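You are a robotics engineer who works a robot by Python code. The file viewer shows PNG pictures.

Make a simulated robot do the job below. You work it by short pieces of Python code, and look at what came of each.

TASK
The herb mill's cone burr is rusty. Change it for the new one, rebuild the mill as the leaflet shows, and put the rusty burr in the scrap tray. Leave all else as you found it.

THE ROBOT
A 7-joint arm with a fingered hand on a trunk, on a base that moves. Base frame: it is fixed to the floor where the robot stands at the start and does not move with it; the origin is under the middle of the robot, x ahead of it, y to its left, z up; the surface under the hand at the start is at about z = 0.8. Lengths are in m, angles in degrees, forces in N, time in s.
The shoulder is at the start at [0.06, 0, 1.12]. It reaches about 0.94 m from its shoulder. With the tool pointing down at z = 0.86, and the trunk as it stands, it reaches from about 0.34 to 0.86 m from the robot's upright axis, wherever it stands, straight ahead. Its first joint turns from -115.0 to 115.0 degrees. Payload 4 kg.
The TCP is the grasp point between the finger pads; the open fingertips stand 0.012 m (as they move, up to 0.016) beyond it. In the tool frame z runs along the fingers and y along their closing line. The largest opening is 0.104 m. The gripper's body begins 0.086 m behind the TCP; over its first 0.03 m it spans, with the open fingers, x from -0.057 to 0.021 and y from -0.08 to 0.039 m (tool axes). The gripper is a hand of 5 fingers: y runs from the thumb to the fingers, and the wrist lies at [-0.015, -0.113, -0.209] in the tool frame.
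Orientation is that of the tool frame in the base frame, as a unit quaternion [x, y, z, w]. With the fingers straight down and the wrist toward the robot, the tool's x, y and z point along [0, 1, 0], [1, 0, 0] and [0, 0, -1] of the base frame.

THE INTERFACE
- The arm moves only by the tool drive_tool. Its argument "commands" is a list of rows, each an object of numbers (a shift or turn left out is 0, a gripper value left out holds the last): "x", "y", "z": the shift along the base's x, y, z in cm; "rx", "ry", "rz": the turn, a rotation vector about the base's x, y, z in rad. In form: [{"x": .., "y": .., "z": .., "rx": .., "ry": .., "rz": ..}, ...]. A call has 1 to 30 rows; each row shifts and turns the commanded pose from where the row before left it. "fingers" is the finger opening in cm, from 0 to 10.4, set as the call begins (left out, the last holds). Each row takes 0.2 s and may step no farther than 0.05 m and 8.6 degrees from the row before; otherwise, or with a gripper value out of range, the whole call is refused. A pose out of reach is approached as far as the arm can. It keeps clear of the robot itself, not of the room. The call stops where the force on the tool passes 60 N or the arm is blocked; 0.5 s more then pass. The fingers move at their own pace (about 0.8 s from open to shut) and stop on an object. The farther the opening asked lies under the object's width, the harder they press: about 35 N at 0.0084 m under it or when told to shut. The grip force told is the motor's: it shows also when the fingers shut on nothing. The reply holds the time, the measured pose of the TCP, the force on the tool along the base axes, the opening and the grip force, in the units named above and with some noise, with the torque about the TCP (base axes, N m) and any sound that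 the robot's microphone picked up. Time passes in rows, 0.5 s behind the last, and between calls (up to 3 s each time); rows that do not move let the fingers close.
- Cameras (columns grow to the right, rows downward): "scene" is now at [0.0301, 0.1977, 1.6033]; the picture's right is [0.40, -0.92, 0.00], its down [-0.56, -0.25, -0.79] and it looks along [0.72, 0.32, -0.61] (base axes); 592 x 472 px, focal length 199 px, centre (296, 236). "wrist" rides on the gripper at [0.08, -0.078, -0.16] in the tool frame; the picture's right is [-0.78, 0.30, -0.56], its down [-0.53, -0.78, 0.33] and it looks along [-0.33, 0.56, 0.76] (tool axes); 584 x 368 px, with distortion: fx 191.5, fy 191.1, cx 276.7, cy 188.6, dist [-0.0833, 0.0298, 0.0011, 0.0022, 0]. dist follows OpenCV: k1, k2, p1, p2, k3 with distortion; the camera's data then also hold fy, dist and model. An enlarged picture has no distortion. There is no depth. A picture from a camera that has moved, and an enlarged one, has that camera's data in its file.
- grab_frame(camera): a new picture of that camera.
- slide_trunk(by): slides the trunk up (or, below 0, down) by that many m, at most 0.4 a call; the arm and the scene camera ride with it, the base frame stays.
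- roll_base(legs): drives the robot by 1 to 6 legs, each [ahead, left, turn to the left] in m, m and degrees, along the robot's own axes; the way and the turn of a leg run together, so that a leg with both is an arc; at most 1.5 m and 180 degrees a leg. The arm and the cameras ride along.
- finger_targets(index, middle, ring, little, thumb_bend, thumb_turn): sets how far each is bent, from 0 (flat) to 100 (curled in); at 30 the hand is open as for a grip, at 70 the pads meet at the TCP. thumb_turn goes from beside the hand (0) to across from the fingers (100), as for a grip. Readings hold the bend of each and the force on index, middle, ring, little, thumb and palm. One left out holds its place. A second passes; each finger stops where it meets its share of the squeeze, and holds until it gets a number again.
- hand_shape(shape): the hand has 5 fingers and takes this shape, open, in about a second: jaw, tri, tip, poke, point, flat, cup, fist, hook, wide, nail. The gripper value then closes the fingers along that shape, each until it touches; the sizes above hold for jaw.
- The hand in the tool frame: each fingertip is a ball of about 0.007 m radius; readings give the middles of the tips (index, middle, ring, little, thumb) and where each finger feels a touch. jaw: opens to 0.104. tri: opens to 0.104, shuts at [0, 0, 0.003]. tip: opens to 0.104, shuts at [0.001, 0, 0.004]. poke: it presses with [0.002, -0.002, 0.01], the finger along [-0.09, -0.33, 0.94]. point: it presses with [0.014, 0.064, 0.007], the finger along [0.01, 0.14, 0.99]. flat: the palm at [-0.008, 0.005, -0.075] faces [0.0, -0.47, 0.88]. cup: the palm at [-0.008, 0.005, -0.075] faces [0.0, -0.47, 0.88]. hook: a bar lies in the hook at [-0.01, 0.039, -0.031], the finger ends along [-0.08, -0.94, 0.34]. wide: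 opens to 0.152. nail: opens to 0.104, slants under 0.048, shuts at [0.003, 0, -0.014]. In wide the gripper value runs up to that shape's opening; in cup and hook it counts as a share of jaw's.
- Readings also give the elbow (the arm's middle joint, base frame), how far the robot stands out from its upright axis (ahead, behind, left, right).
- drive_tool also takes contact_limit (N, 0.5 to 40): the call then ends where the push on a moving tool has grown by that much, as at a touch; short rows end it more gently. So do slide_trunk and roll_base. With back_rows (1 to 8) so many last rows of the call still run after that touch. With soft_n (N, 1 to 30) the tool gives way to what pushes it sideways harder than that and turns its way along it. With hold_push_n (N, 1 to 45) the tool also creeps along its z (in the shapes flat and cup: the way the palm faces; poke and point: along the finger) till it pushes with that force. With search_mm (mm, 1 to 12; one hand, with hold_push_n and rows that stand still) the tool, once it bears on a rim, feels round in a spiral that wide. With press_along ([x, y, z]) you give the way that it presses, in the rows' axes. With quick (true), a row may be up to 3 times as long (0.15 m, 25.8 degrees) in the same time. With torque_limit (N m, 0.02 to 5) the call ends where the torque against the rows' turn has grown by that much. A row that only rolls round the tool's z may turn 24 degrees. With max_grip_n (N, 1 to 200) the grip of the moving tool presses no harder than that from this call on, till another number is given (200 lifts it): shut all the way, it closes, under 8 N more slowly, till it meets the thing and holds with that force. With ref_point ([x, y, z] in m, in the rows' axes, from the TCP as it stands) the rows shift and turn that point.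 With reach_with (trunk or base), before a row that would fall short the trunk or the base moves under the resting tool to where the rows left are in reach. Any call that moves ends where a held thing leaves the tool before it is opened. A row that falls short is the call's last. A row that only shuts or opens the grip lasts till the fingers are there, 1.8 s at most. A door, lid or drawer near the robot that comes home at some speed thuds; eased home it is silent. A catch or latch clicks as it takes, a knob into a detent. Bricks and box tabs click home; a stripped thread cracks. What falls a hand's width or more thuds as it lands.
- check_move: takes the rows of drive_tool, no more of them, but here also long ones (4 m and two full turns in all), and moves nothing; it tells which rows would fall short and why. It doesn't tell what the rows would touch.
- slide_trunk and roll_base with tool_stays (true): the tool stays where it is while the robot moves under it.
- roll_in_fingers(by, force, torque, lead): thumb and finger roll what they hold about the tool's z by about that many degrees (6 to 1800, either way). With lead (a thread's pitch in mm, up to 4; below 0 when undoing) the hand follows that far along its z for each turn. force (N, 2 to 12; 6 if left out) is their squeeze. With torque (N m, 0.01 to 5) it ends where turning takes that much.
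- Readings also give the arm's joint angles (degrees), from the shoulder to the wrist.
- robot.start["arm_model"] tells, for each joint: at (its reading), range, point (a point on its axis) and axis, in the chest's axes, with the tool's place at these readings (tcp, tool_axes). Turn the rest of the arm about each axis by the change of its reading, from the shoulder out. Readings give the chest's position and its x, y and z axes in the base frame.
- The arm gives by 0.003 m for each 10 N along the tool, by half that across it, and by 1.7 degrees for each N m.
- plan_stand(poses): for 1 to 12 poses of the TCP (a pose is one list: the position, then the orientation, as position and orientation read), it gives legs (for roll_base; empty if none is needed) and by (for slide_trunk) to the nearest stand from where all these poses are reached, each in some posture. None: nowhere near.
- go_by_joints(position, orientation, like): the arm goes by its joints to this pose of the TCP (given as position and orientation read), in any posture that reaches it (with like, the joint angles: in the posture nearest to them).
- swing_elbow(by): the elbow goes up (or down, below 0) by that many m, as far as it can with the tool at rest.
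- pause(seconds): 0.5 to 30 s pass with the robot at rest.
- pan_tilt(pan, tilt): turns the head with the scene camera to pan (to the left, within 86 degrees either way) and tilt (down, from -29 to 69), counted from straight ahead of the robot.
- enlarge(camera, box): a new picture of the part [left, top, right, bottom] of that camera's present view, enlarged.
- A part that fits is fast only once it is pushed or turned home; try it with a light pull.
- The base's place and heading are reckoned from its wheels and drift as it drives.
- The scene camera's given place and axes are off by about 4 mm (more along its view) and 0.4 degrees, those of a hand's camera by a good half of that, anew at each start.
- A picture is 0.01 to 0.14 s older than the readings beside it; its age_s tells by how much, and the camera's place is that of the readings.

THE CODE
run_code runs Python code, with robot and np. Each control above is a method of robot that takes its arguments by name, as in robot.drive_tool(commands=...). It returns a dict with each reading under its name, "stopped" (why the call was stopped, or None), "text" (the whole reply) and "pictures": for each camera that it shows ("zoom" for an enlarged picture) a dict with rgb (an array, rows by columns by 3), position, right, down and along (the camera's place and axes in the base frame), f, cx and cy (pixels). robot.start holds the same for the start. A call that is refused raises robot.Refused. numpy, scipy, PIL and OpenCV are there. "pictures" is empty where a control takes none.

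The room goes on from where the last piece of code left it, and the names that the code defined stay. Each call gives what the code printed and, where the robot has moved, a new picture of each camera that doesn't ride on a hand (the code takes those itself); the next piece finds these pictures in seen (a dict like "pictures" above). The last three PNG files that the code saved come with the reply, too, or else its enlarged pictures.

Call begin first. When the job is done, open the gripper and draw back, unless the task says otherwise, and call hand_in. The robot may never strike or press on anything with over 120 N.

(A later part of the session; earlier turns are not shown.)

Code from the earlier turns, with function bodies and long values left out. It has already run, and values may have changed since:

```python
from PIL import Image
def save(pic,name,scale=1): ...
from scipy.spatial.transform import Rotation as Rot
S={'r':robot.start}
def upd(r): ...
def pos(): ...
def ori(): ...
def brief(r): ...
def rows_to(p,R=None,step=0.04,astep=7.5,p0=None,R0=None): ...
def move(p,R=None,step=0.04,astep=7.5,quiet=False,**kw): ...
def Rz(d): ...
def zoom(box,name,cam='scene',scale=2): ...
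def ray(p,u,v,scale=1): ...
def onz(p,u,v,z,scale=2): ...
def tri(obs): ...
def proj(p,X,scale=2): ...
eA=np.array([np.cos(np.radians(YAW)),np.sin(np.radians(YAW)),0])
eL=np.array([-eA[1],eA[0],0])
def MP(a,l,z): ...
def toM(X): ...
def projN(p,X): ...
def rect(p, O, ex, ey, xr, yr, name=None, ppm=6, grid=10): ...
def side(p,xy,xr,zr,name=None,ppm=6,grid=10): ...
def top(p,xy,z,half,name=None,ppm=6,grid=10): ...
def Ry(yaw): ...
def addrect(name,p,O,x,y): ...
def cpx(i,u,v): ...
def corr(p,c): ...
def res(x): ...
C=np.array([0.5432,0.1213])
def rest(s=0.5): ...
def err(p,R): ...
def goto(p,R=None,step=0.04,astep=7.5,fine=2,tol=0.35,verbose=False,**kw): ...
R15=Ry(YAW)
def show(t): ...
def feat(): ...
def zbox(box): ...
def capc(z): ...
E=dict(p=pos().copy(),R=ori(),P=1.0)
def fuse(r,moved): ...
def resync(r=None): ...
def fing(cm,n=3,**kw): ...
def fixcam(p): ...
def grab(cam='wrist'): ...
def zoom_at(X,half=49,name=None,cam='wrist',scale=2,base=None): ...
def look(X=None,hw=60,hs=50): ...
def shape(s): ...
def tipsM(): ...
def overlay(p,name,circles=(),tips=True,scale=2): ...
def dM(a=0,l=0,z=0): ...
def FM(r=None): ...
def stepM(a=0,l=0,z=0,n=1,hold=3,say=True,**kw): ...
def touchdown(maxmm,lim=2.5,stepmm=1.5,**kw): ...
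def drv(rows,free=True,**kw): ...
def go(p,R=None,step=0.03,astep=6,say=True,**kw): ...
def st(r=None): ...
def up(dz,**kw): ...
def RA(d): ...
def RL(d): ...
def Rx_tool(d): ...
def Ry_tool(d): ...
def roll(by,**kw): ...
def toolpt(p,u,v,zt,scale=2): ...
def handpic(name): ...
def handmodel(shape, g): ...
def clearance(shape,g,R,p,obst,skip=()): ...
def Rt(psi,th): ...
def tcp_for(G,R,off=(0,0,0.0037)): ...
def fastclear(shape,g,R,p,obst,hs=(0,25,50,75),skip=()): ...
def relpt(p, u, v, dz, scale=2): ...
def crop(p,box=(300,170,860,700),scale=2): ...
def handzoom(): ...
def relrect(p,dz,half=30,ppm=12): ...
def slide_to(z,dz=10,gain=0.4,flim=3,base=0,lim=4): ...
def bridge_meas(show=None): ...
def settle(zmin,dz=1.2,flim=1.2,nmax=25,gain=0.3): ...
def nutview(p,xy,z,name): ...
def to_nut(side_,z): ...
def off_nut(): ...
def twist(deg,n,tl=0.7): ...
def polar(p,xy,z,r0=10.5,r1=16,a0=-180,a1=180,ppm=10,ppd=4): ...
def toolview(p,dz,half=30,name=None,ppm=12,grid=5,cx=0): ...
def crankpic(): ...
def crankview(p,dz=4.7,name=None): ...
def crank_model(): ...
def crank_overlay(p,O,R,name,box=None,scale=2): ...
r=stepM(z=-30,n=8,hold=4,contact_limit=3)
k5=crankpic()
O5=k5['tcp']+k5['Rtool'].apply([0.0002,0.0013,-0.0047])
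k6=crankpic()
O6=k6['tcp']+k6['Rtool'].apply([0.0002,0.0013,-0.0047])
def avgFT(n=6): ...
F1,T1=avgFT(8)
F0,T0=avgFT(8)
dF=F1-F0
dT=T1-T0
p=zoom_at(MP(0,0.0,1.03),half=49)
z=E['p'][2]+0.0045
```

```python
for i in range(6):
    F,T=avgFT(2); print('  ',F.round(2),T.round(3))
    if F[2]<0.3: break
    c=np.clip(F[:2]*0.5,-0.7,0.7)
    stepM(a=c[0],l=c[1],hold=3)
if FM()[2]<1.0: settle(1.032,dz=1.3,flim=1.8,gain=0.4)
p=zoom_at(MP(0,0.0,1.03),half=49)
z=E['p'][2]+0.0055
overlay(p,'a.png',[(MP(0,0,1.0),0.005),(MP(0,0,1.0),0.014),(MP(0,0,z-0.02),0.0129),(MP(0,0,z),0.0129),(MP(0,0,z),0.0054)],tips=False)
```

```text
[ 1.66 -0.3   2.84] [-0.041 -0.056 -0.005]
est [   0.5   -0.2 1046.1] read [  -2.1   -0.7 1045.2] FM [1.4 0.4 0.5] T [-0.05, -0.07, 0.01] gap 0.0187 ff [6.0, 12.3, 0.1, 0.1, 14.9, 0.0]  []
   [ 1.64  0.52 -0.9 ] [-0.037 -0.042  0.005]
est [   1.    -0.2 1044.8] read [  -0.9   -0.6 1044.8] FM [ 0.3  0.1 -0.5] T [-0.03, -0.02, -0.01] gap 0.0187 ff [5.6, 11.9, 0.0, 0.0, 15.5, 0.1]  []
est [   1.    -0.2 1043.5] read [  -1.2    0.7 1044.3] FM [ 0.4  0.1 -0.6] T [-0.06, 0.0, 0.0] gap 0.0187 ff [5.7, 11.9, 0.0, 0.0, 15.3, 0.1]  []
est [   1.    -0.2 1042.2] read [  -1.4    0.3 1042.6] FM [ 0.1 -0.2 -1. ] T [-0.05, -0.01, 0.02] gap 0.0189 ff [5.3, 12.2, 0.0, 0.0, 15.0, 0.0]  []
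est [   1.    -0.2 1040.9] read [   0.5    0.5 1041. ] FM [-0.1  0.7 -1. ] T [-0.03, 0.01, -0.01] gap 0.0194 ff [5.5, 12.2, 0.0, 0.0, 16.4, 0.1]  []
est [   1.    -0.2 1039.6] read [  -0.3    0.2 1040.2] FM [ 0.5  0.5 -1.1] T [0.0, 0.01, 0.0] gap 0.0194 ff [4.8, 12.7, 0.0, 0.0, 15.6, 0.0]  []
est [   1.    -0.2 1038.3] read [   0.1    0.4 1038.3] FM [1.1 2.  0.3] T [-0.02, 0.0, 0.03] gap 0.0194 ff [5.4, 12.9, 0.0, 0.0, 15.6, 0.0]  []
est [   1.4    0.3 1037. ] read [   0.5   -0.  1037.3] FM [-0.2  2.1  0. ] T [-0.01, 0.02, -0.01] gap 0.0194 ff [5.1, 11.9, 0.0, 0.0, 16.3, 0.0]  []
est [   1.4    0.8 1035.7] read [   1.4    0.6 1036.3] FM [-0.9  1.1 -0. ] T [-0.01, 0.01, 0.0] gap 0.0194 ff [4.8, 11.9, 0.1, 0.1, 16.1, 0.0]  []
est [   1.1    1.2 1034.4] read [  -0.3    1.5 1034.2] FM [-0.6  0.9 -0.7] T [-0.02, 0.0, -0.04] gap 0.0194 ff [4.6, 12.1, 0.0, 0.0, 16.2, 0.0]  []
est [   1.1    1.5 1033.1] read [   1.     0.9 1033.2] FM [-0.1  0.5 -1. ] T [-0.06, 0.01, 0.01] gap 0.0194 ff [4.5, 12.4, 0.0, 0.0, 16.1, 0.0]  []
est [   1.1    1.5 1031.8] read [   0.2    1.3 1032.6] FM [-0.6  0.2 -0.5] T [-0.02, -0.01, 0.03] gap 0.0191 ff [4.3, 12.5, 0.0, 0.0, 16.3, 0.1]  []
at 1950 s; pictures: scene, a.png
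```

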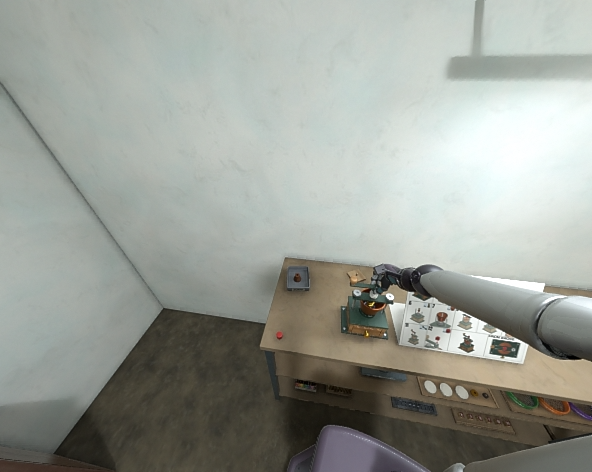

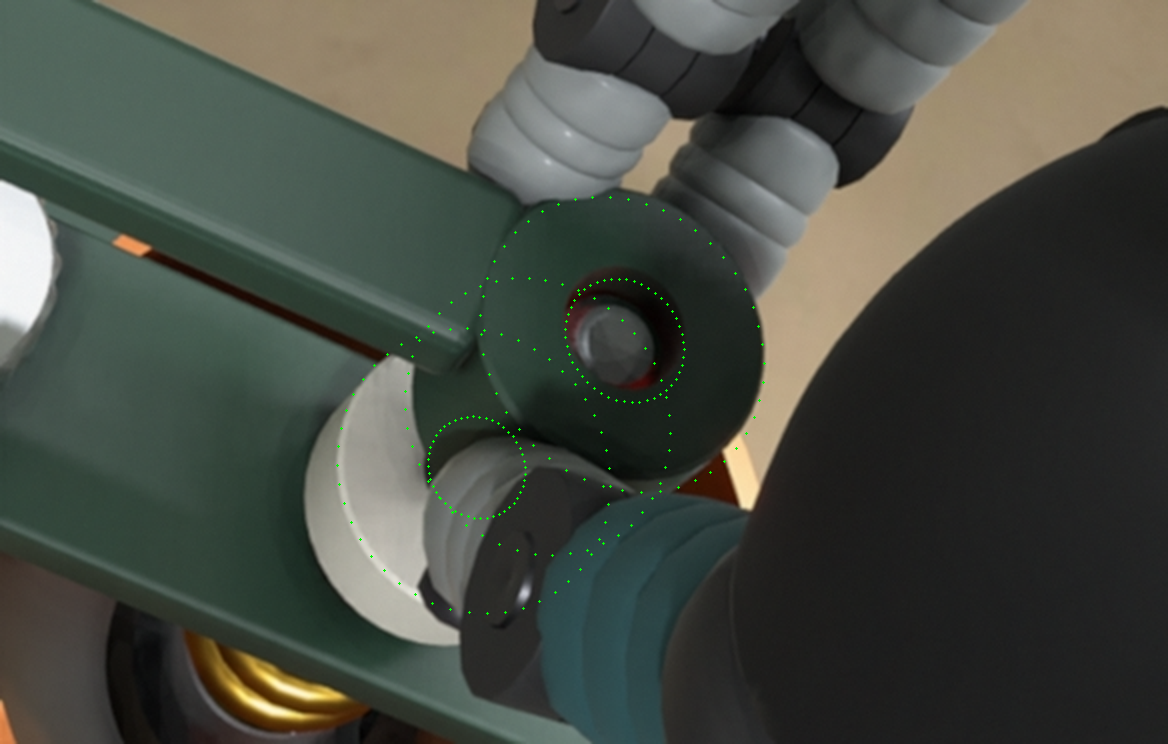

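```python
settle(1.010,dz=1.5,flim=2.0,gain=0.35)
k7=crankpic()
O7=MP(0,0,1.020); crank_overlay(k7,O7,Rot.identity(),'a.png')
top(k7,MP(0,0.04,0)[:2],1.0195,60,'t.png',ppm=8,grid=10)
```

```text
est [   1.1    1.5 1030.3] read [   0.1    1.8 1031. ] FM [-0.8 -0.2 -0.8] T [-0.03, -0.03, -0.03] gap 0.0188 ff [4.2, 12.8, 0.0, 0.0, 16.6, 0.0]  []
est [   0.8    1.5 1028.8] read [  -0.6    1.6 1030. ] FM [ 0.4 -0.4 -0.8] T [-0.03, -0.02, -0.03] gap 0.0188 ff [4.5, 13.2, 0.0, 0.0, 16.1, 0.0]  []
est [   0.8    1.5 1027.3] read [  -0.2    1.8 1027.7] FM [-0.  -1.1 -0.4] T [-0.06, 0.01, -0.02] gap 0.0187 ff [5.2, 13.3, 0.0, 0.0, 16.1, 0.1]  []
est [   0.8    1.2 1025.8] read [   0.7    1.  1026.3] FM [0.2 0.7 0. ] T [0.0, -0.01, 0.01] gap 0.0187 ff [5.6, 12.6, 0.0, 0.1, 16.2, 0.0]  []
est [   0.8    1.2 1024.3] read [  -0.8    2.2 1024.3] FM [ 0.1  0.8 -0.7] T [-0.05, -0.07, -0.05] gap 0.0188 ff [5.4, 13.0, 0.1, 0.1, 16.3, 0.0]  []
est [   0.8    1.4 1022.8] read [   0.1    1.7 1023.6] FM [ 0.9  0.4 -0.7] T [-0.04, -0.02, 0.02] gap 0.0188 ff [5.6, 13.4, 0.1, 0.0, 16.0, 0.0]  []
est [   1.1    1.4 1021.3] read [  -0.8    2.1 1022.2] FM [-0.1  0.7 -0.2] T [-0.03, 0.01, -0.01] gap 0.0187 ff [5.1, 12.9, 0.1, 0.0, 16.3, 0.1]  []
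est [   1.1    1.4 1019.8] read [  -0.7    1.3 1020.4] FM [ 0.3  1.1 -0.4] T [-0.02, 0.03, -0.03] gap 0.0185 ff [5.1, 12.9, 0.1, 0.0, 16.0, 0.0]  []
est [   1.1    1.8 1018.3] read [  -0.5    0.3 1019. ] FM [ 0.6 -0.  -0.7] T [-0.03, 0.02, -0.01] gap 0.0181 ff [5.1, 12.7, 0.0, 0.0, 16.0, 0.0]  []
est [   1.1    1.8 1016.8] read [   0.7    2.6 1017. ] FM [ 0.3 -0.4 -0.6] T [-0.04, 0.0, -0.03] gap 0.0181 ff [5.0, 12.8, 0.0, 0.0, 15.9, 0.1]  []
est [   1.1    1.8 1015.3] read [  -1.6    1.3 1015.2] FM [ 0.6 -0.2  0.2] T [0.0, -0.05, 0.02] gap 0.0182 ff [5.4, 13.2, 0.0, 0.0, 15.8, 0.0]  []
est [   1.1    1.8 1013.8] read [  -1.4    1.1 1014.7] FM [-0.2 -0.5  2.5] T [-0.01, -0.02, -0.01] gap 0.0187 ff [5.6, 12.6, 0.0, 0.0, 16.8, 0.0]  []
at 1962 s; pictures: scene, a.png, t.png
```

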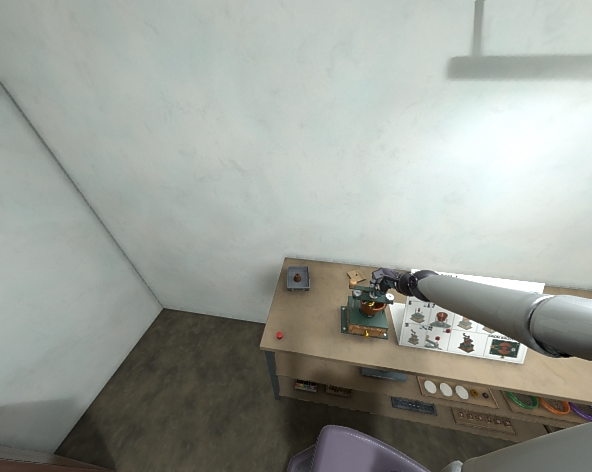

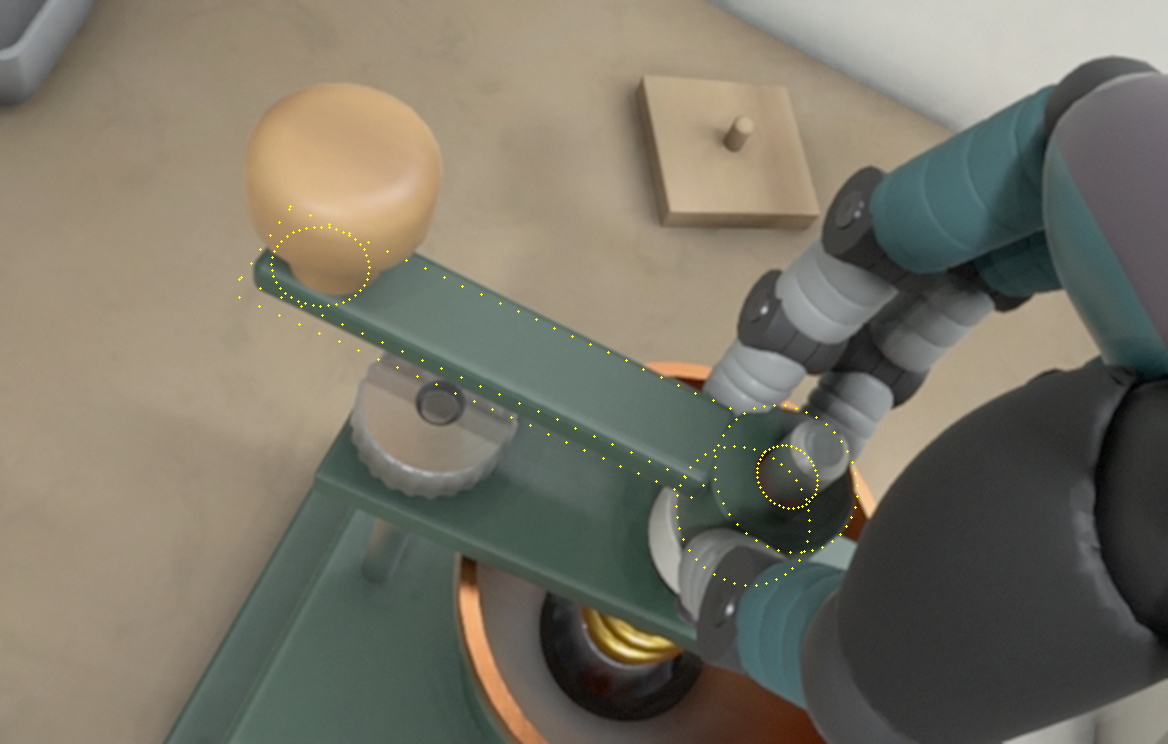

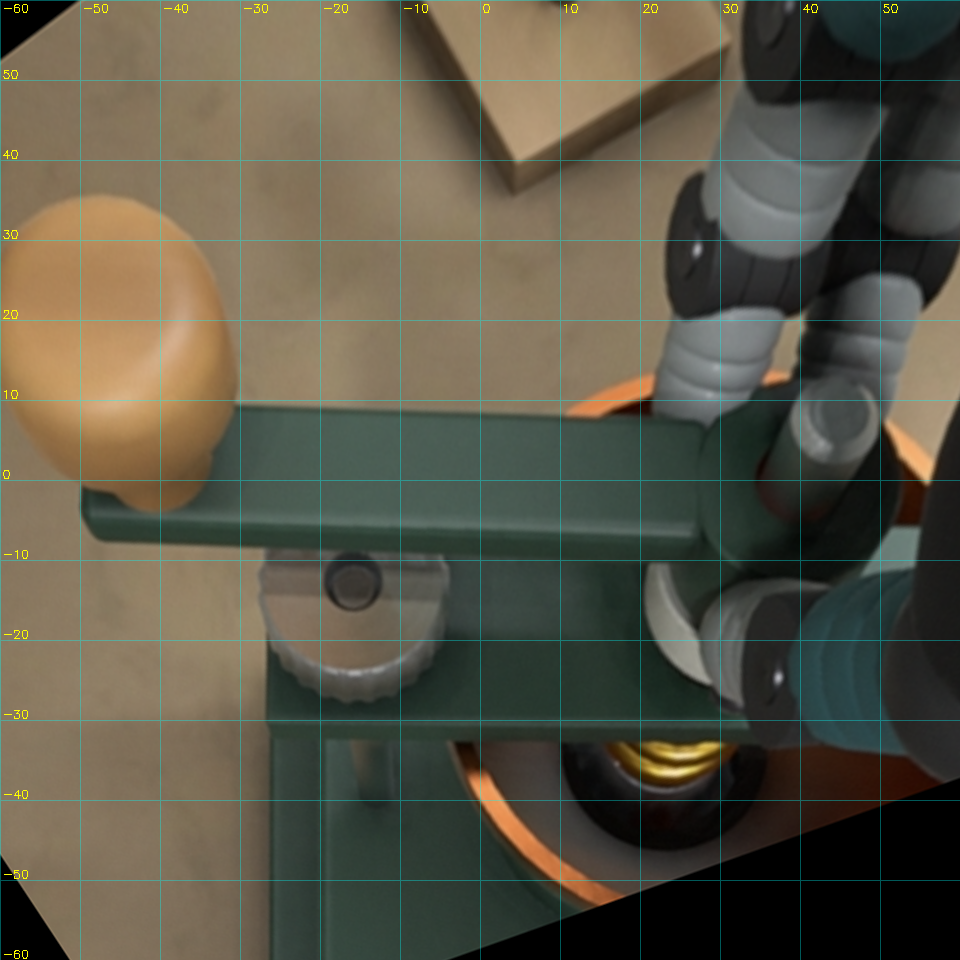

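```python
stepM(z=1.0,hold=2)
go(E['p'],Rz(1.5)*E['R'],astep=1)
fing(4.2,n=6); st()
r=go(E['p']+[0,0,0.03],step=0.005,contact_limit=3)
r=go(np.r_[E['p'][:2],1.10],step=0.01,contact_limit=3)
go(E['p'],R15); rest()
p=zoom_at(MP(0,0.03,1.02),half=70,name='a.png')
s=zoom_at(MP(0,0.02,1.01),half=30,cam='scene',name='c.png')
go(MP(-0.1115,0.3325,1.09))
go(MP(-0.1115,0.3325,0.85)); rest(); st(); print(S['r']['elbow'],tipsM())
p=zoom_at(MP(-0.112,0.333,0.818),half=60)
top(p,MP(-0.112,0.333,0)[:2],0.818,30,'t.png',ppm=12,grid=5)
```

```text
est [   1.1    1.8 1014.8] read [  -1.2    1.2 1015.1] FM [-0.5 -0.6  0.5] T [-0.05, 0.0, 0.0] gap 0.0187 ff [5.4, 12.7, 0.1, 0.1, 16.7, 0.1]  []
est [   1.1    1.8 1014.8] read [   0.9    1.4 1015.6] FM [-0.  -0.5  1.6] T [-0.02, 0.01, 0.02] gap 0.0187 gf 17.5 ff [5.4, 12.7, 0.1, 0.1, 16.9, 0.1] 
est [   1.1    1.8 1014.8] read [   1.     1.6 1015.2] FM [ 0.1 -0.2  0.3] T [0.0, 0.01, 0.01] gap 0.0436 gf 0.1 ff [0.0, 0.0, 0.1, 0.0, 0.1, 0.0] 
est [   0.9    1.9 1045.1] read [   0.7    2.1 1045.7] FM [0.1 0.2 0. ] T [-0.01, 0.0, -0.04] gap 0.0436 gf 0.0 ff [0.0, 0.0, 0.1, 0.0, 0.0, 0.0] 
est [   0.8    2.  1099.9] read [   0.6    2.2 1099.7] FM [-0.6 -0.2 -0.2] T [0.02, -0.01, -0.01] gap 0.0436 gf 0.0 ff [0.0, 0.1, 0.1, 0.0, 0.0, 0.1] 
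est [   0.8    2.  1099.9] read [   0.9    2.2 1100. ] FM [ 0.4 -0.2 -0.1] T [-0.01, 0.0, 0.02] gap 0.0436 gf 0.1 ff [0.0, 0.0, 0.0, 0.1, 0.0, 0.0] 
est [-111.3  332.7 1089.8] read [-111.   333.2 1089.5] FM [0.2 0.2 0.2] T [0.0, 0.0, 0.02] gap 0.0436 gf 0.0 ff [0.0, 0.1, 0.0, 0.0, 0.0, 0.0] 
est [-111.3  332.1  850.1] read [-110.8  331.3  850.2] FM [ 0.2  0.1 -0.6] T [-0.01, 0.0, 0.02] gap 0.0436 gf 0.0 ff [0.1, 0.0, 0.0, 0.1, 0.0, 0.0] 
est [-111.3  332.1  850.1] read [-110.6  331.3  850.3] FM [-0.3  0.   0. ] T [-0.04, 0.03, 0.01] gap 0.0436 gf 0.1 ff [0.0, 0.1, 0.1, 0.0, 0.0, 0.0] 
[0.2535, 0.1716, 1.3587] [[-82.5, 340.9, 845.9], [-83.0, 323.3, 846.4], [-118.3, 306.7, 905.6], [-119.0, 295.5, 912.8], [-139.9, 332.5, 847.3]]
at 1979 s; pictures: scene, a.png, c.png, t.png
```

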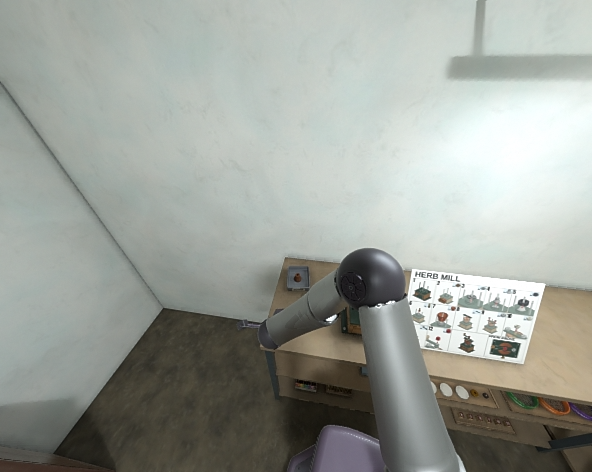

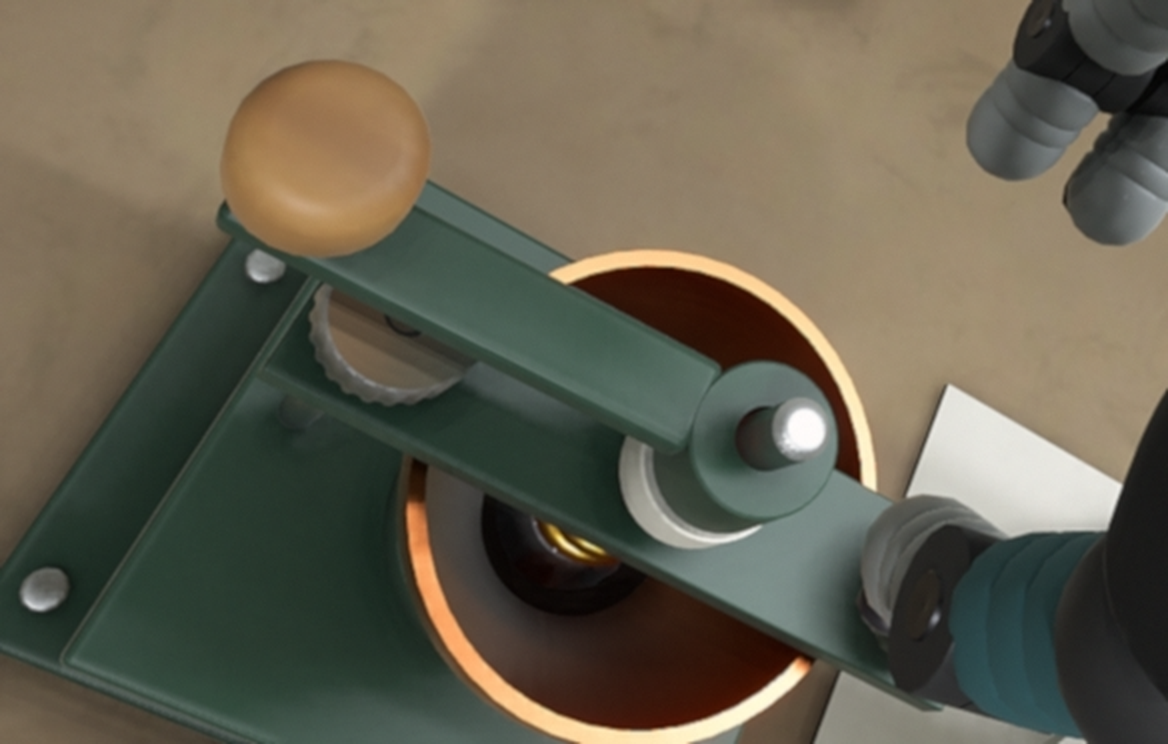

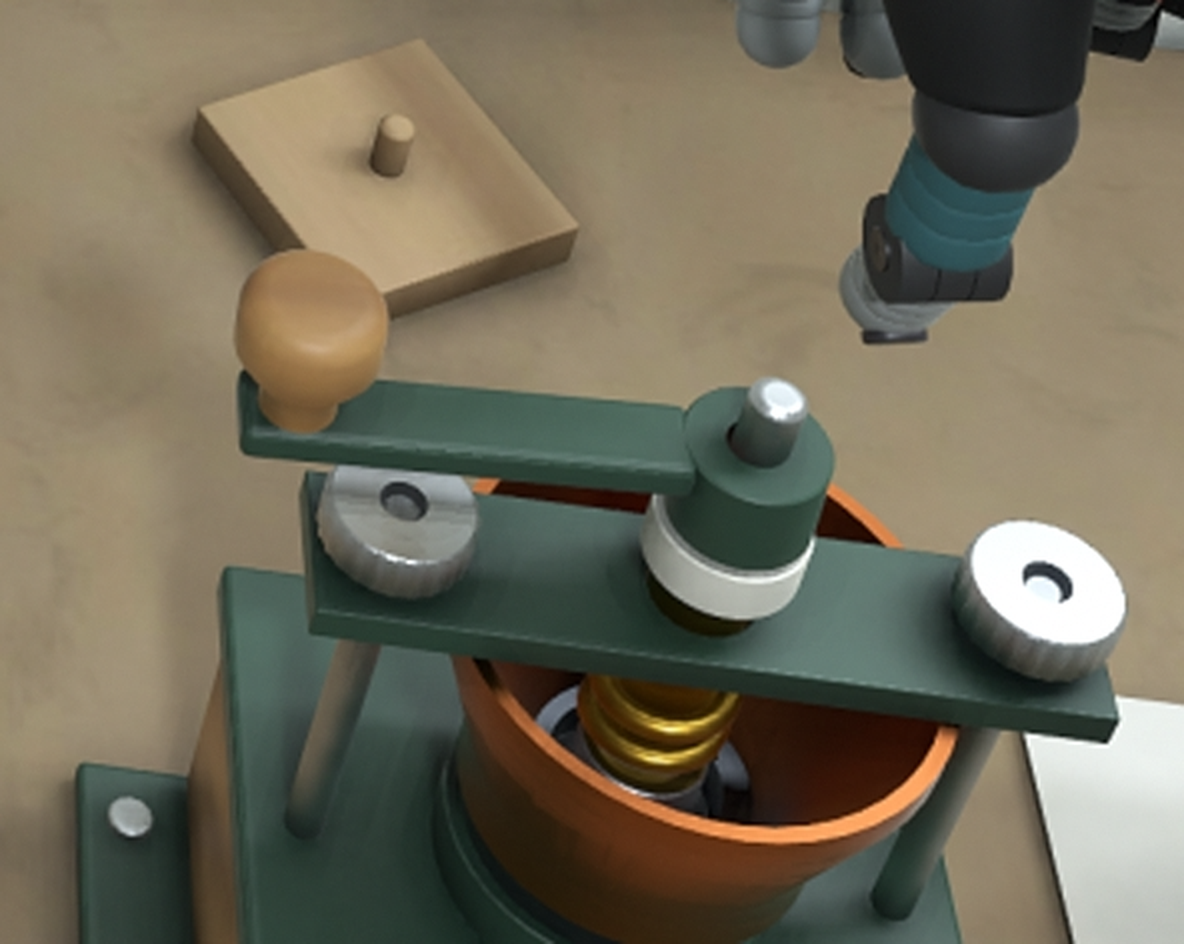

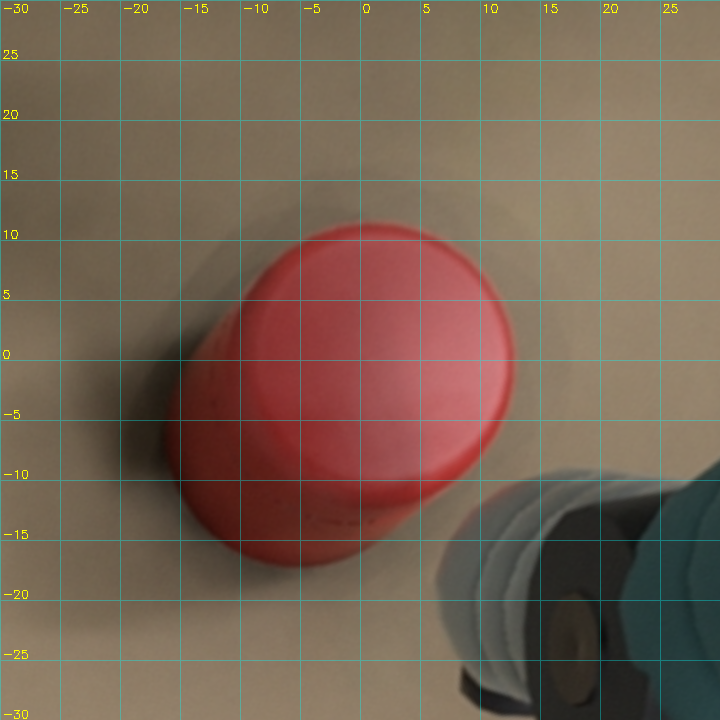

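```python
r=go(MP(-0.1117,0.3317,0.8140),step=0.005,contact_limit=3); rest(); st()
assert not r['stopped']
c0=handzoom()
fing(3.0); fing(0,n=7,max_grip_n=14); st(); print(tipsM())
stepM(z=12,n=4,hold=4)
c1=handzoom()
Image.fromarray(np.hstack([toolview(c,3.5,half=25) for c in (c0,c1)])).save('t0.png')
assert S['r']['finger_gap']>0.012
go(np.r_[E['p'][:2],1.10],step=0.025)
go(MP(0,0,1.10),step=0.02); rest(); st(); print(S['r']['elbow'])
p=zoom_at(MP(0,0,1.07),half=55,name='a.png')
a=np.hstack([top(p,C,1.035,20,None,ppm=16,grid=5),top(p,C,E['p'][2]+0.0035,20,None,ppm=16,grid=5)])
Image.fromarray(a).save('t.png')
```

```text
est [-111.8  331.2  814.3] read [-112.   329.7  815. ] FM [ 0.8 -0.4 -0.2] T [0.03, 0.0, 0.03] gap 0.0436 gf 0.2 ff [0.0, 0.1, 0.0, 0.1, 0.0, 0.0] 
est [-111.8  331.2  814.3] read [-112.3  329.6  814.8] FM [-0.  -0.1 -0.1] T [0.01, -0.06, 0.0] gap 0.0436 gf 0.0 ff [0.1, 0.1, 0.0, 0.0, 0.0, 0.1] 
est [-111.8  331.2  814.3] read [-112.3  329.6  814.8] FM [-0.1 -0.1 -0. ] T [-0.01, -0.04, 0.01] gap 0.0147 gf 14.2 ff [7.0, 6.4, 0.1, 0.0, 13.2, 0.0] 
[[-98.1, 340.8, 810.2], [-97.2, 321.8, 811.3], [-118.4, 306.0, 877.3], [-117.7, 293.5, 883.0], [-127.4, 331.3, 811.4]]
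est [-111.8  331.2  826.3] read [-112.8  330.2  827. ] FM [ 0.1 -0.3 -0.3] T [-0.01, 0.04, -0.03] gap 0.0147 ff [7.1, 6.5, 0.0, 0.0, 13.2, 0.0]  []
est [-111.7  330.8 1100. ] read [-111.6  330.1 1100.1] FM [-0.4 -0.1  0.2] T [0.0, 0.03, -0.04] gap 0.0135 gf 14.2 ff [7.7, 6.1, 0.0, 0.1, 13.0, 0.1] 
est [   0.7   -0.3 1100.7] read [   2.1   -1.  1102.2] FM [ 0.1 -0.3  0.2] T [0.02, 0.0, 0.01] gap 0.0134 gf 14.1 ff [8.9, 7.4, 0.1, 0.0, 13.8, 0.1] 
est [   0.7   -0.3 1100.7] read [   2.1   -1.  1102.1] FM [ 0.3 -0.3  0. ] T [-0.04, -0.03, 0.0] gap 0.0134 gf 14.6 ff [8.9, 7.4, 0.0, 0.0, 13.8, 0.0] 
[0.13, -0.0387, 1.4616]
at 1994 s; pictures: scene, t0.png, a.png, t.png
```

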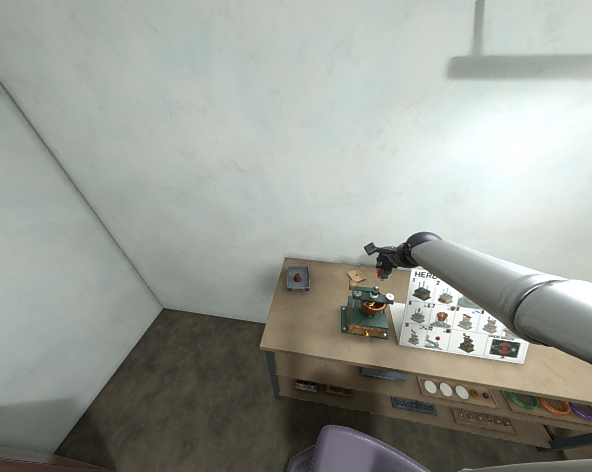

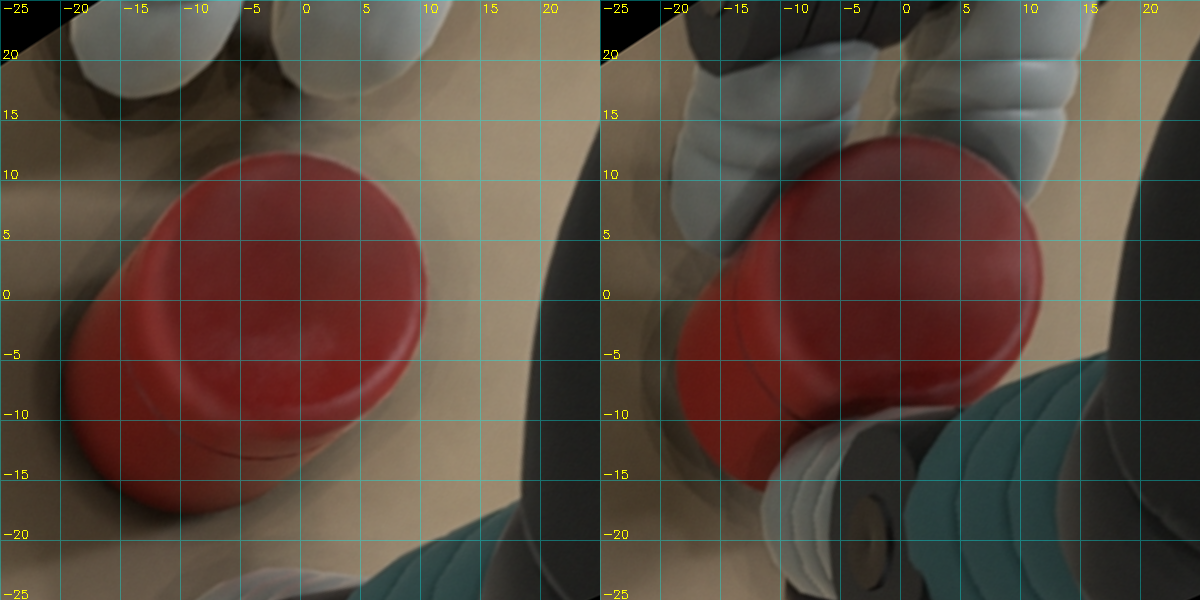

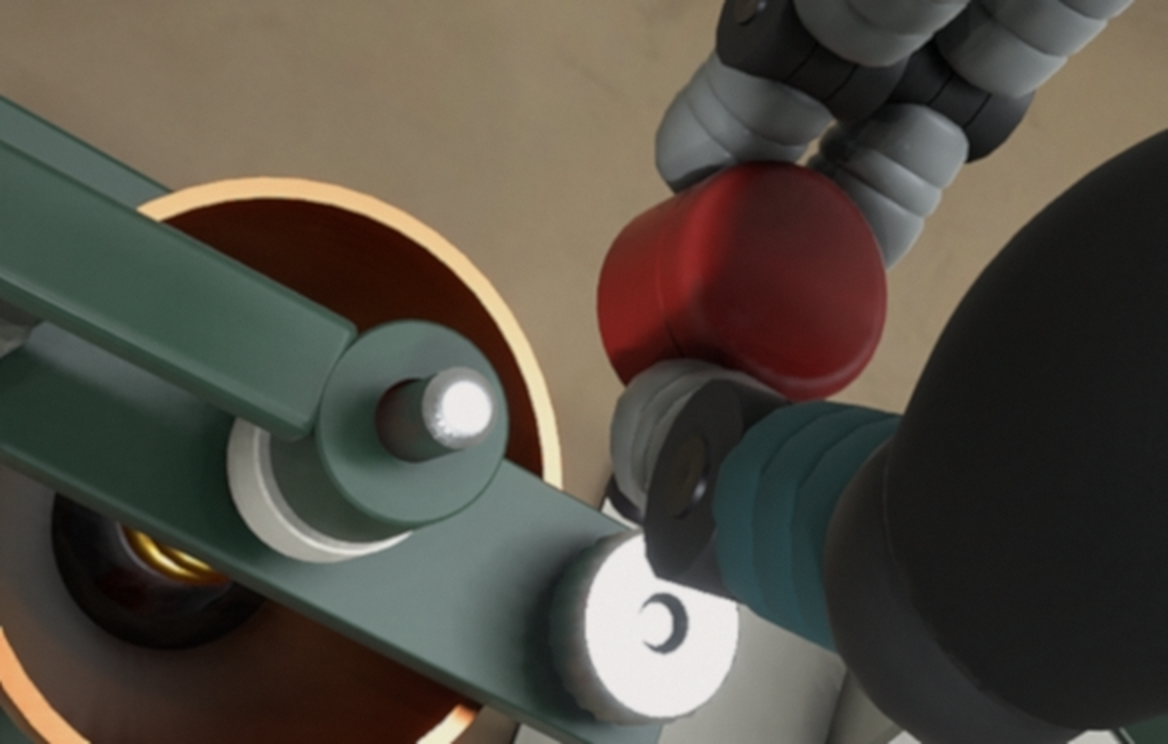

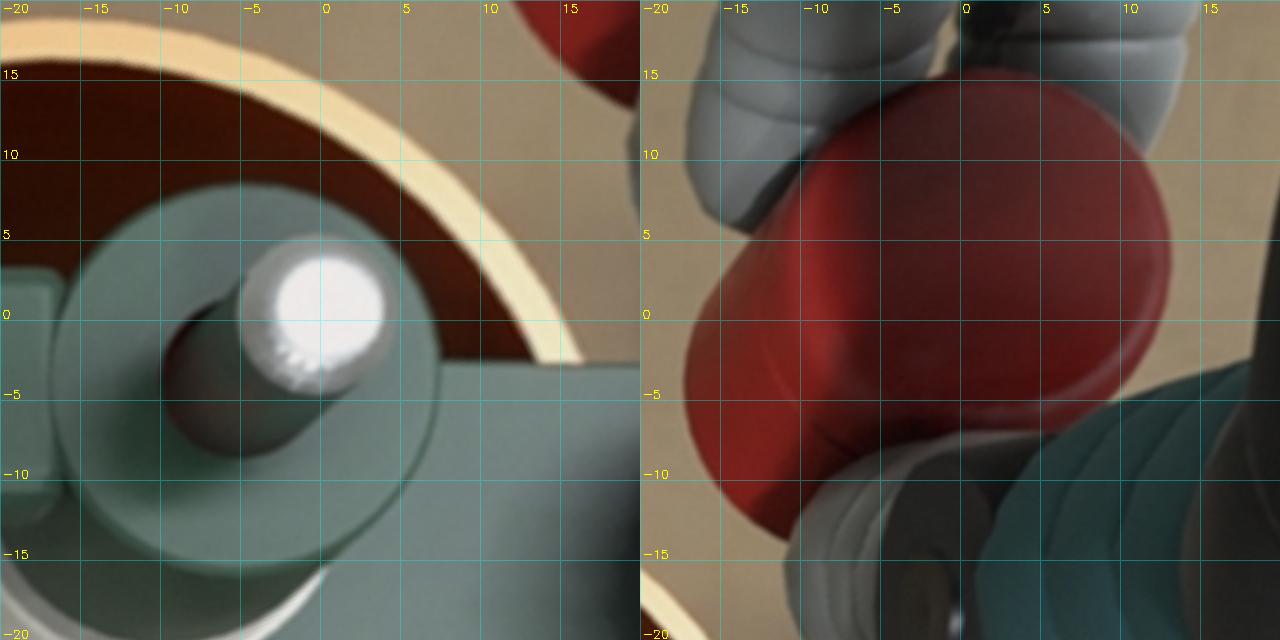

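```python
stepM(a=-2.8,l=0.6,hold=4)
p=zoom_at(MP(0,0,1.07),half=55)
a=np.hstack([top(p,C,1.035,20,None,ppm=16,grid=5),top(p,C,E['p'][2]+0.0035,20,None,ppm=16,grid=5)])
Image.fromarray(a).save('t.png')
r=stepM(z=-47,n=10,hold=4,contact_limit=3)
if not r['stopped']: settle(1.034,dz=1.2,flim=1.8,gain=0.35)
p=zoom_at(MP(0,0.0,1.03),half=49)
z=E['p'][2]+0.0035
overlay(p,'a.png',[(MP(0,0,1.02),0.0129),(MP(0,0,z-0.0168),0.012),(MP(0,0,z-0.001),0.012)],tips=False)
```

```text
est [  -2.1    0.3 1100.7] read [  -3.7   -0.  1101.3] FM [-0.  -0.2 -0. ] T [0.02, 0.0, 0.01] gap 0.0143 ff [8.3, 7.1, 0.0, 0.1, 14.2, 0.0]  []
est [  -2.1    0.3 1053.7] read [  -4.     1.5 1052.7] FM [ 0.   0.2 -0. ] T [-0.01, -0.02, 0.0] gap 0.0143 ff [8.2, 7.1, 0.0, 0.0, 14.1, 0.1]  []
est [  -2.1    0.3 1052.5] read [  -2.5    1.3 1051.2] FM [-0.1 -0.1 -0.3] T [0.01, 0.04, -0.04] gap 0.0143 ff [8.3, 6.4, 0.0, 0.0, 13.5, 0.0]  []
est [  -2.1    0.3 1051.3] read [  -4.2    1.1 1050.4] FM [ 0.   0.  -0.5] T [0.0, -0.01, -0.01] gap 0.0141 ff [7.7, 7.3, 0.1, 0.1, 13.9, 0.0]  []
est [  -2.1    0.3 1050.1] read [  -3.4    0.6 1048.3] FM [ 0.  -0.   0.2] T [-0.02, -0.02, -0.03] gap 0.0141 ff [7.7, 7.4, 0.0, 0.0, 14.1, 0.0]  []
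est [  -2.1    0.3 1048.9] read [  -3.4    1.2 1048.7] FM [ 0.4  0.1 -0.3] T [-0.02, -0.03, 0.02] gap 0.0141 ff [7.6, 7.5, 0.0, 0.0, 14.0, 0.1]  []
est [  -2.1    0.3 1047.7] read [  -3.4    1.4 1046.9] FM [ 0.1  0.6 -0.2] T [-0.01, -0.01, -0.07] gap 0.0141 ff [7.7, 7.4, 0.0, 0.0, 13.9, 0.1]  []
est [  -2.1    0.3 1046.5] read [  -3.3    1.7 1046.6] FM [-0.5 -0.2  1.7] T [-0.03, 0.01, 0.04] gap 0.0142 ff [7.6, 7.3, 0.0, 0.1, 14.2, 0.0]  []
est [  -2.1    0.3 1045.3] read [  -3.3    2.1 1046.5] FM [ 0.3 -0.1  3.9] T [0.0, -0.03, 0.03] gap 0.0147 ff [7.6, 7.4, 0.1, 0.2, 14.7, 0.0]  []
at 2005 s; pictures: scene, t.png, a.png
```

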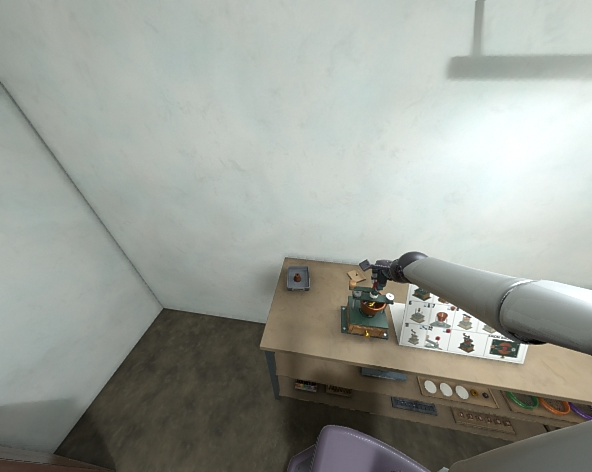

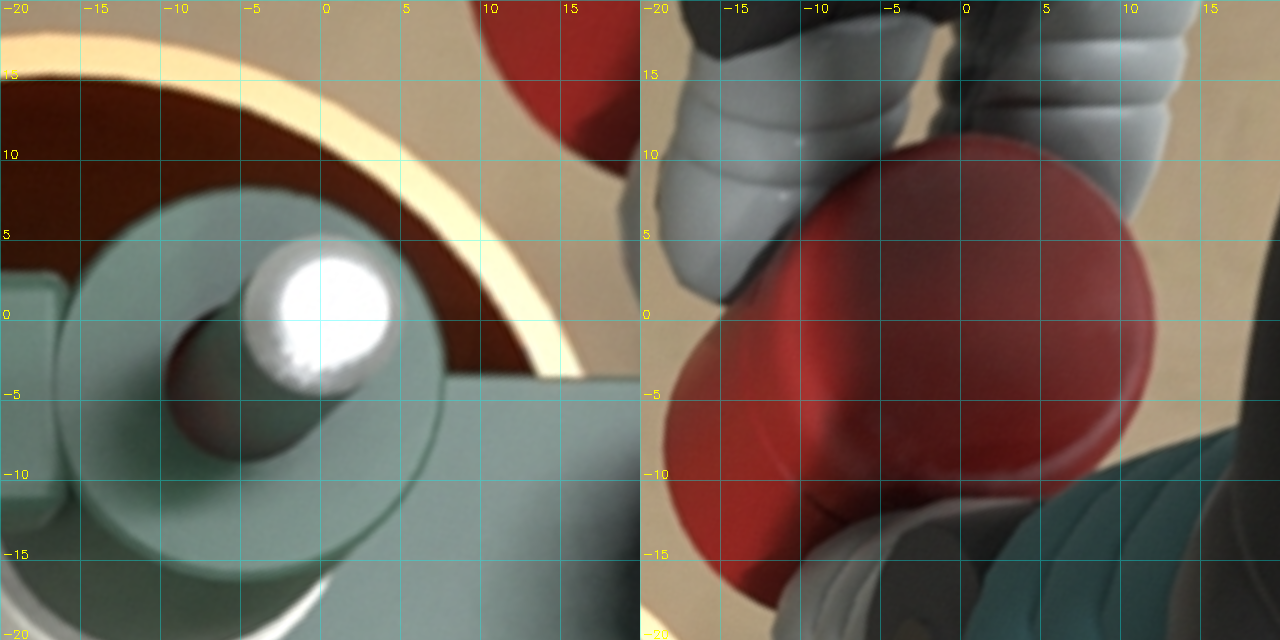

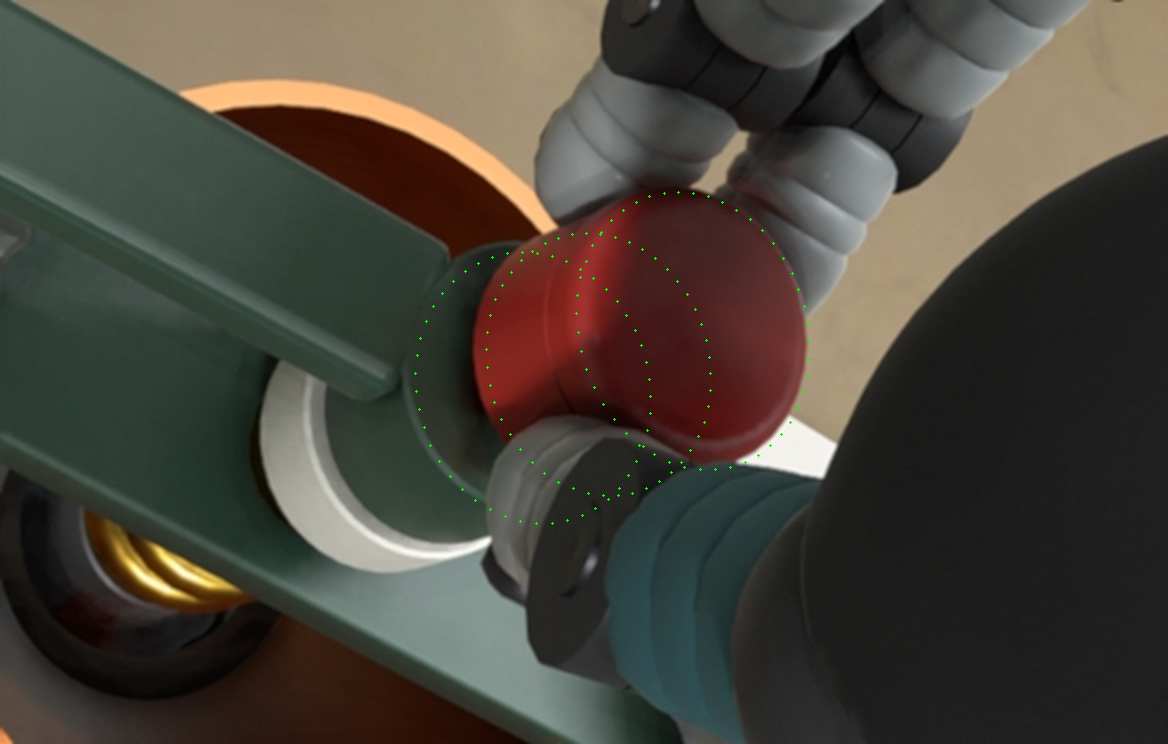

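```python
stepM(z=-0.6,hold=2)
F1,T1=avgFT(12); print(F1.round(2),T1.round(3))
s=zoom_at(MP(0,0.0,1.035),half=25,cam='scene',name='c.png')
stepM(z=5,n=2,hold=3)
F0,T0=avgFT(12); print(F0.round(2),T0.round(3)); dF=F1-F0; dT=T1-T0
h=-0.0125
ca=(h*dF[0]-dT[1])/dF[2]*1000; cl=(dT[0]+h*dF[1])/dF[2]*1000
print('dF',dF.round(2),'contact rel TCP a,l mm',ca,cl)
```

```text
est [  -2.1    0.3 1044.7] read [  -3.4    2.3 1046.2] FM [-0.1  0.5  5.9] T [0.02, -0.02, -0.02] gap 0.0148 ff [7.3, 8.1, 0.0, 0.0, 14.5, 0.1]  []
[-0.08  0.43  5.81] [ 0.001 -0.035  0.002]
est [  -2.1    0.3 1049.7] read [  -2.4    2.3 1049.4] FM [ 0.   0.2 -0.1] T [-0.02, -0.02, 0.02] gap 0.0144 ff [7.1, 7.5, 0.0, 0.0, 13.9, 0.1]  []
[-0.03  0.06 -0.12] [ 0.009  0.003 -0.004]
dF [-0.05  0.37  5.93] contact rel TCP a,l mm 6.452158705494079 -2.0610548167232148
at 2019 s; pictures: scene, c.png
```

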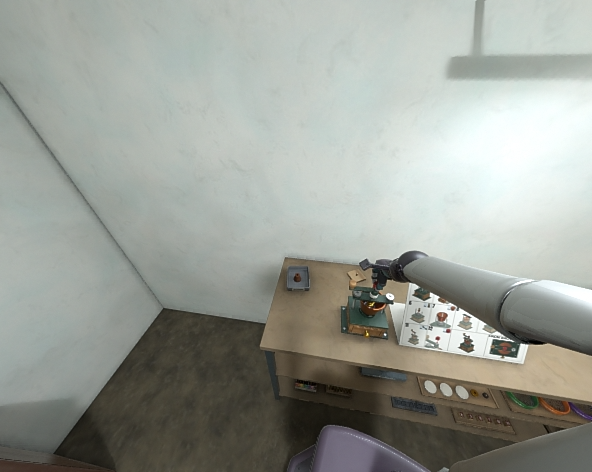

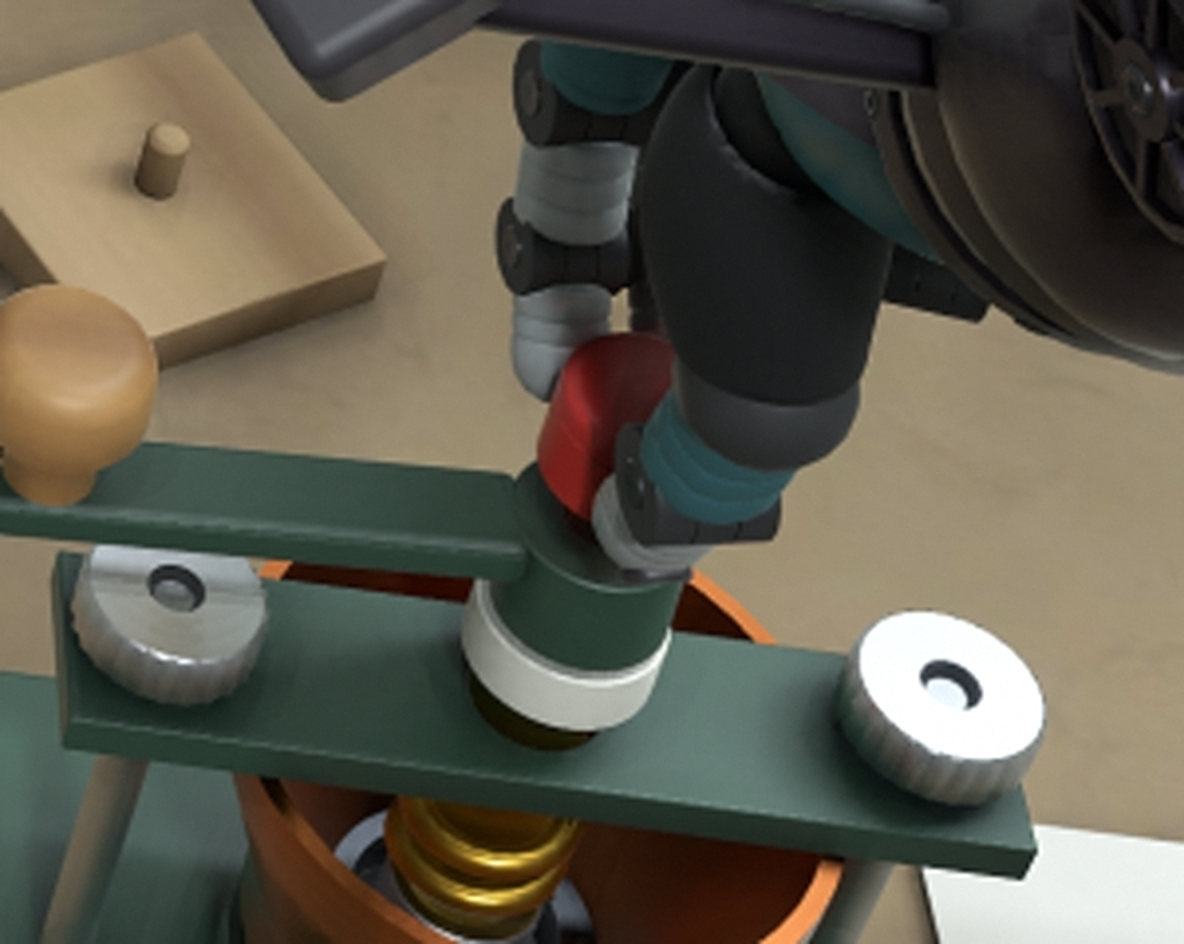

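```python
stepM(a=1.9,l=-0.7,hold=3)
settle(1.034,dz=1.2,flim=2.2,gain=0.35)
p=zoom_at(MP(0,0.0,1.03),half=49)
z=E['p'][2]+0.0035
overlay(p,'a.png',[(MP(0,0,1.02),0.0129),(MP(0,0,z-0.0168),0.012),(MP(0,0,z-0.001),0.012)],tips=False)
```

```text
est [  -0.2   -0.4 1049.7] read [  -0.6   -0.  1047.7] FM [ 0.4 -0.4 -0.2] T [0.02, -0.02, -0.01] gap 0.0148 ff [8.8, 7.4, 0.1, 0.0, 13.8, 0.0]  []
est [  -0.2   -0.4 1048.5] read [  -1.9    0.2 1047.7] FM [ 0.1  0.6 -0.2] T [0.0, -0.01, 0.01] gap 0.0147 ff [7.0, 7.3, 0.1, 0.0, 13.5, 0.0]  []
est [  -0.2   -0.4 1047.3] read [  -1.5    0.5 1046.1] FM [ 0.4 -0.6 -0.2] T [0.0, 0.0, 0.0] gap 0.0141 ff [7.7, 6.6, 0.0, 0.0, 13.4, 0.0]  []
est [  -0.2   -0.4 1046.1] read [  -2.    -0.1 1044.3] FM [ 1.1 -0.1  0.6] T [0.04, -0.02, -0.02] gap 0.0141 ff [7.7, 6.8, 0.0, 0.0, 13.3, 0.0]  []
est [   0.2   -0.4 1044.9] read [  -1.4    0.5 1044.7] FM [ 0.1 -0.4  0.3] T [0.01, 0.02, -0.04] gap 0.0141 ff [7.7, 6.7, 0.0, 0.0, 13.4, 0.0]  []
est [   0.2   -0.4 1043.7] read [  -1.5    1.2 1044. ] FM [-0.2 -0.7  0.2] T [-0.01, 0.01, 0.0] gap 0.0141 ff [7.6, 6.7, 0.0, 0.1, 13.2, 0.1]  []
est [   0.2   -0.4 1042.5] read [  -0.9    1.1 1042.6] FM [-0.7 -0.3  0.3] T [0.01, 0.0, -0.01] gap 0.0141 ff [7.2, 6.7, 0.0, 0.1, 13.5, 0.0]  []
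est [   0.2   -0.4 1041.3] read [  -0.6    0.3 1040.7] FM [-0.2 -0.1  0.3] T [-0.02, 0.0, 0.01] gap 0.0141 ff [7.6, 6.6, 0.0, 0.0, 13.5, 0.0]  []
est [   0.2   -0.4 1040.1] read [  -1.3    0.8 1039.8] FM [-0.4 -0.1  0.2] T [-0.05, 0.03, -0.02] gap 0.0141 ff [7.4, 6.5, 0.0, 0.1, 13.5, 0.0]  []
est [   0.2   -0.4 1038.9] read [  -1.2   -0.8 1038.5] FM [-0.  -0.  -0.1] T [0.01, -0.02, 0.0] gap 0.0141 ff [7.5, 6.6, 0.0, 0.1, 13.3, 0.0]  []
est [   0.2   -0.4 1037.7] read [  -1.1   -0.5 1036.2] FM [ 0.9 -0.1  0.2] T [0.01, -0.02, 0.01] gap 0.0141 ff [7.6, 6.7, 0.0, 0.0, 13.2, 0.0]  []
est [   0.5   -0.4 1036.5] read [  -1.3   -0.3 1036.8] FM [ 0.5 -0.8 -0.4] T [0.0, -0.03, 0.0] gap 0.0141 ff [7.4, 6.8, 0.0, 0.0, 13.3, 0.1]  []
est [   0.5   -0.7 1035.3] read [  -0.8   -0.1 1034.4] FM [ 0.5 -0.7  0.1] T [-0.06, -0.02, -0.02] gap 0.0141 ff [7.6, 6.9, 0.1, 0.1, 13.2, 0.0]  []
est [   0.5   -0.7 1034.1] read [  -1.5   -0.1 1034.4] FM [-0.1  0.1  0.8] T [0.04, 0.02, -0.03] gap 0.0141 ff [7.7, 6.6, 0.0, 0.0, 13.6, 0.1]  []
est [   0.5   -0.7 1032.9] read [  -1.2    0.  1034. ] FM [ 0.  -0.   3.4] T [0.04, -0.03, 0.0] gap 0.0142 ff [7.5, 6.9, 0.1, 0.0, 13.9, 0.0]  []
at 2033 s; pictures: scene, a.png
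```

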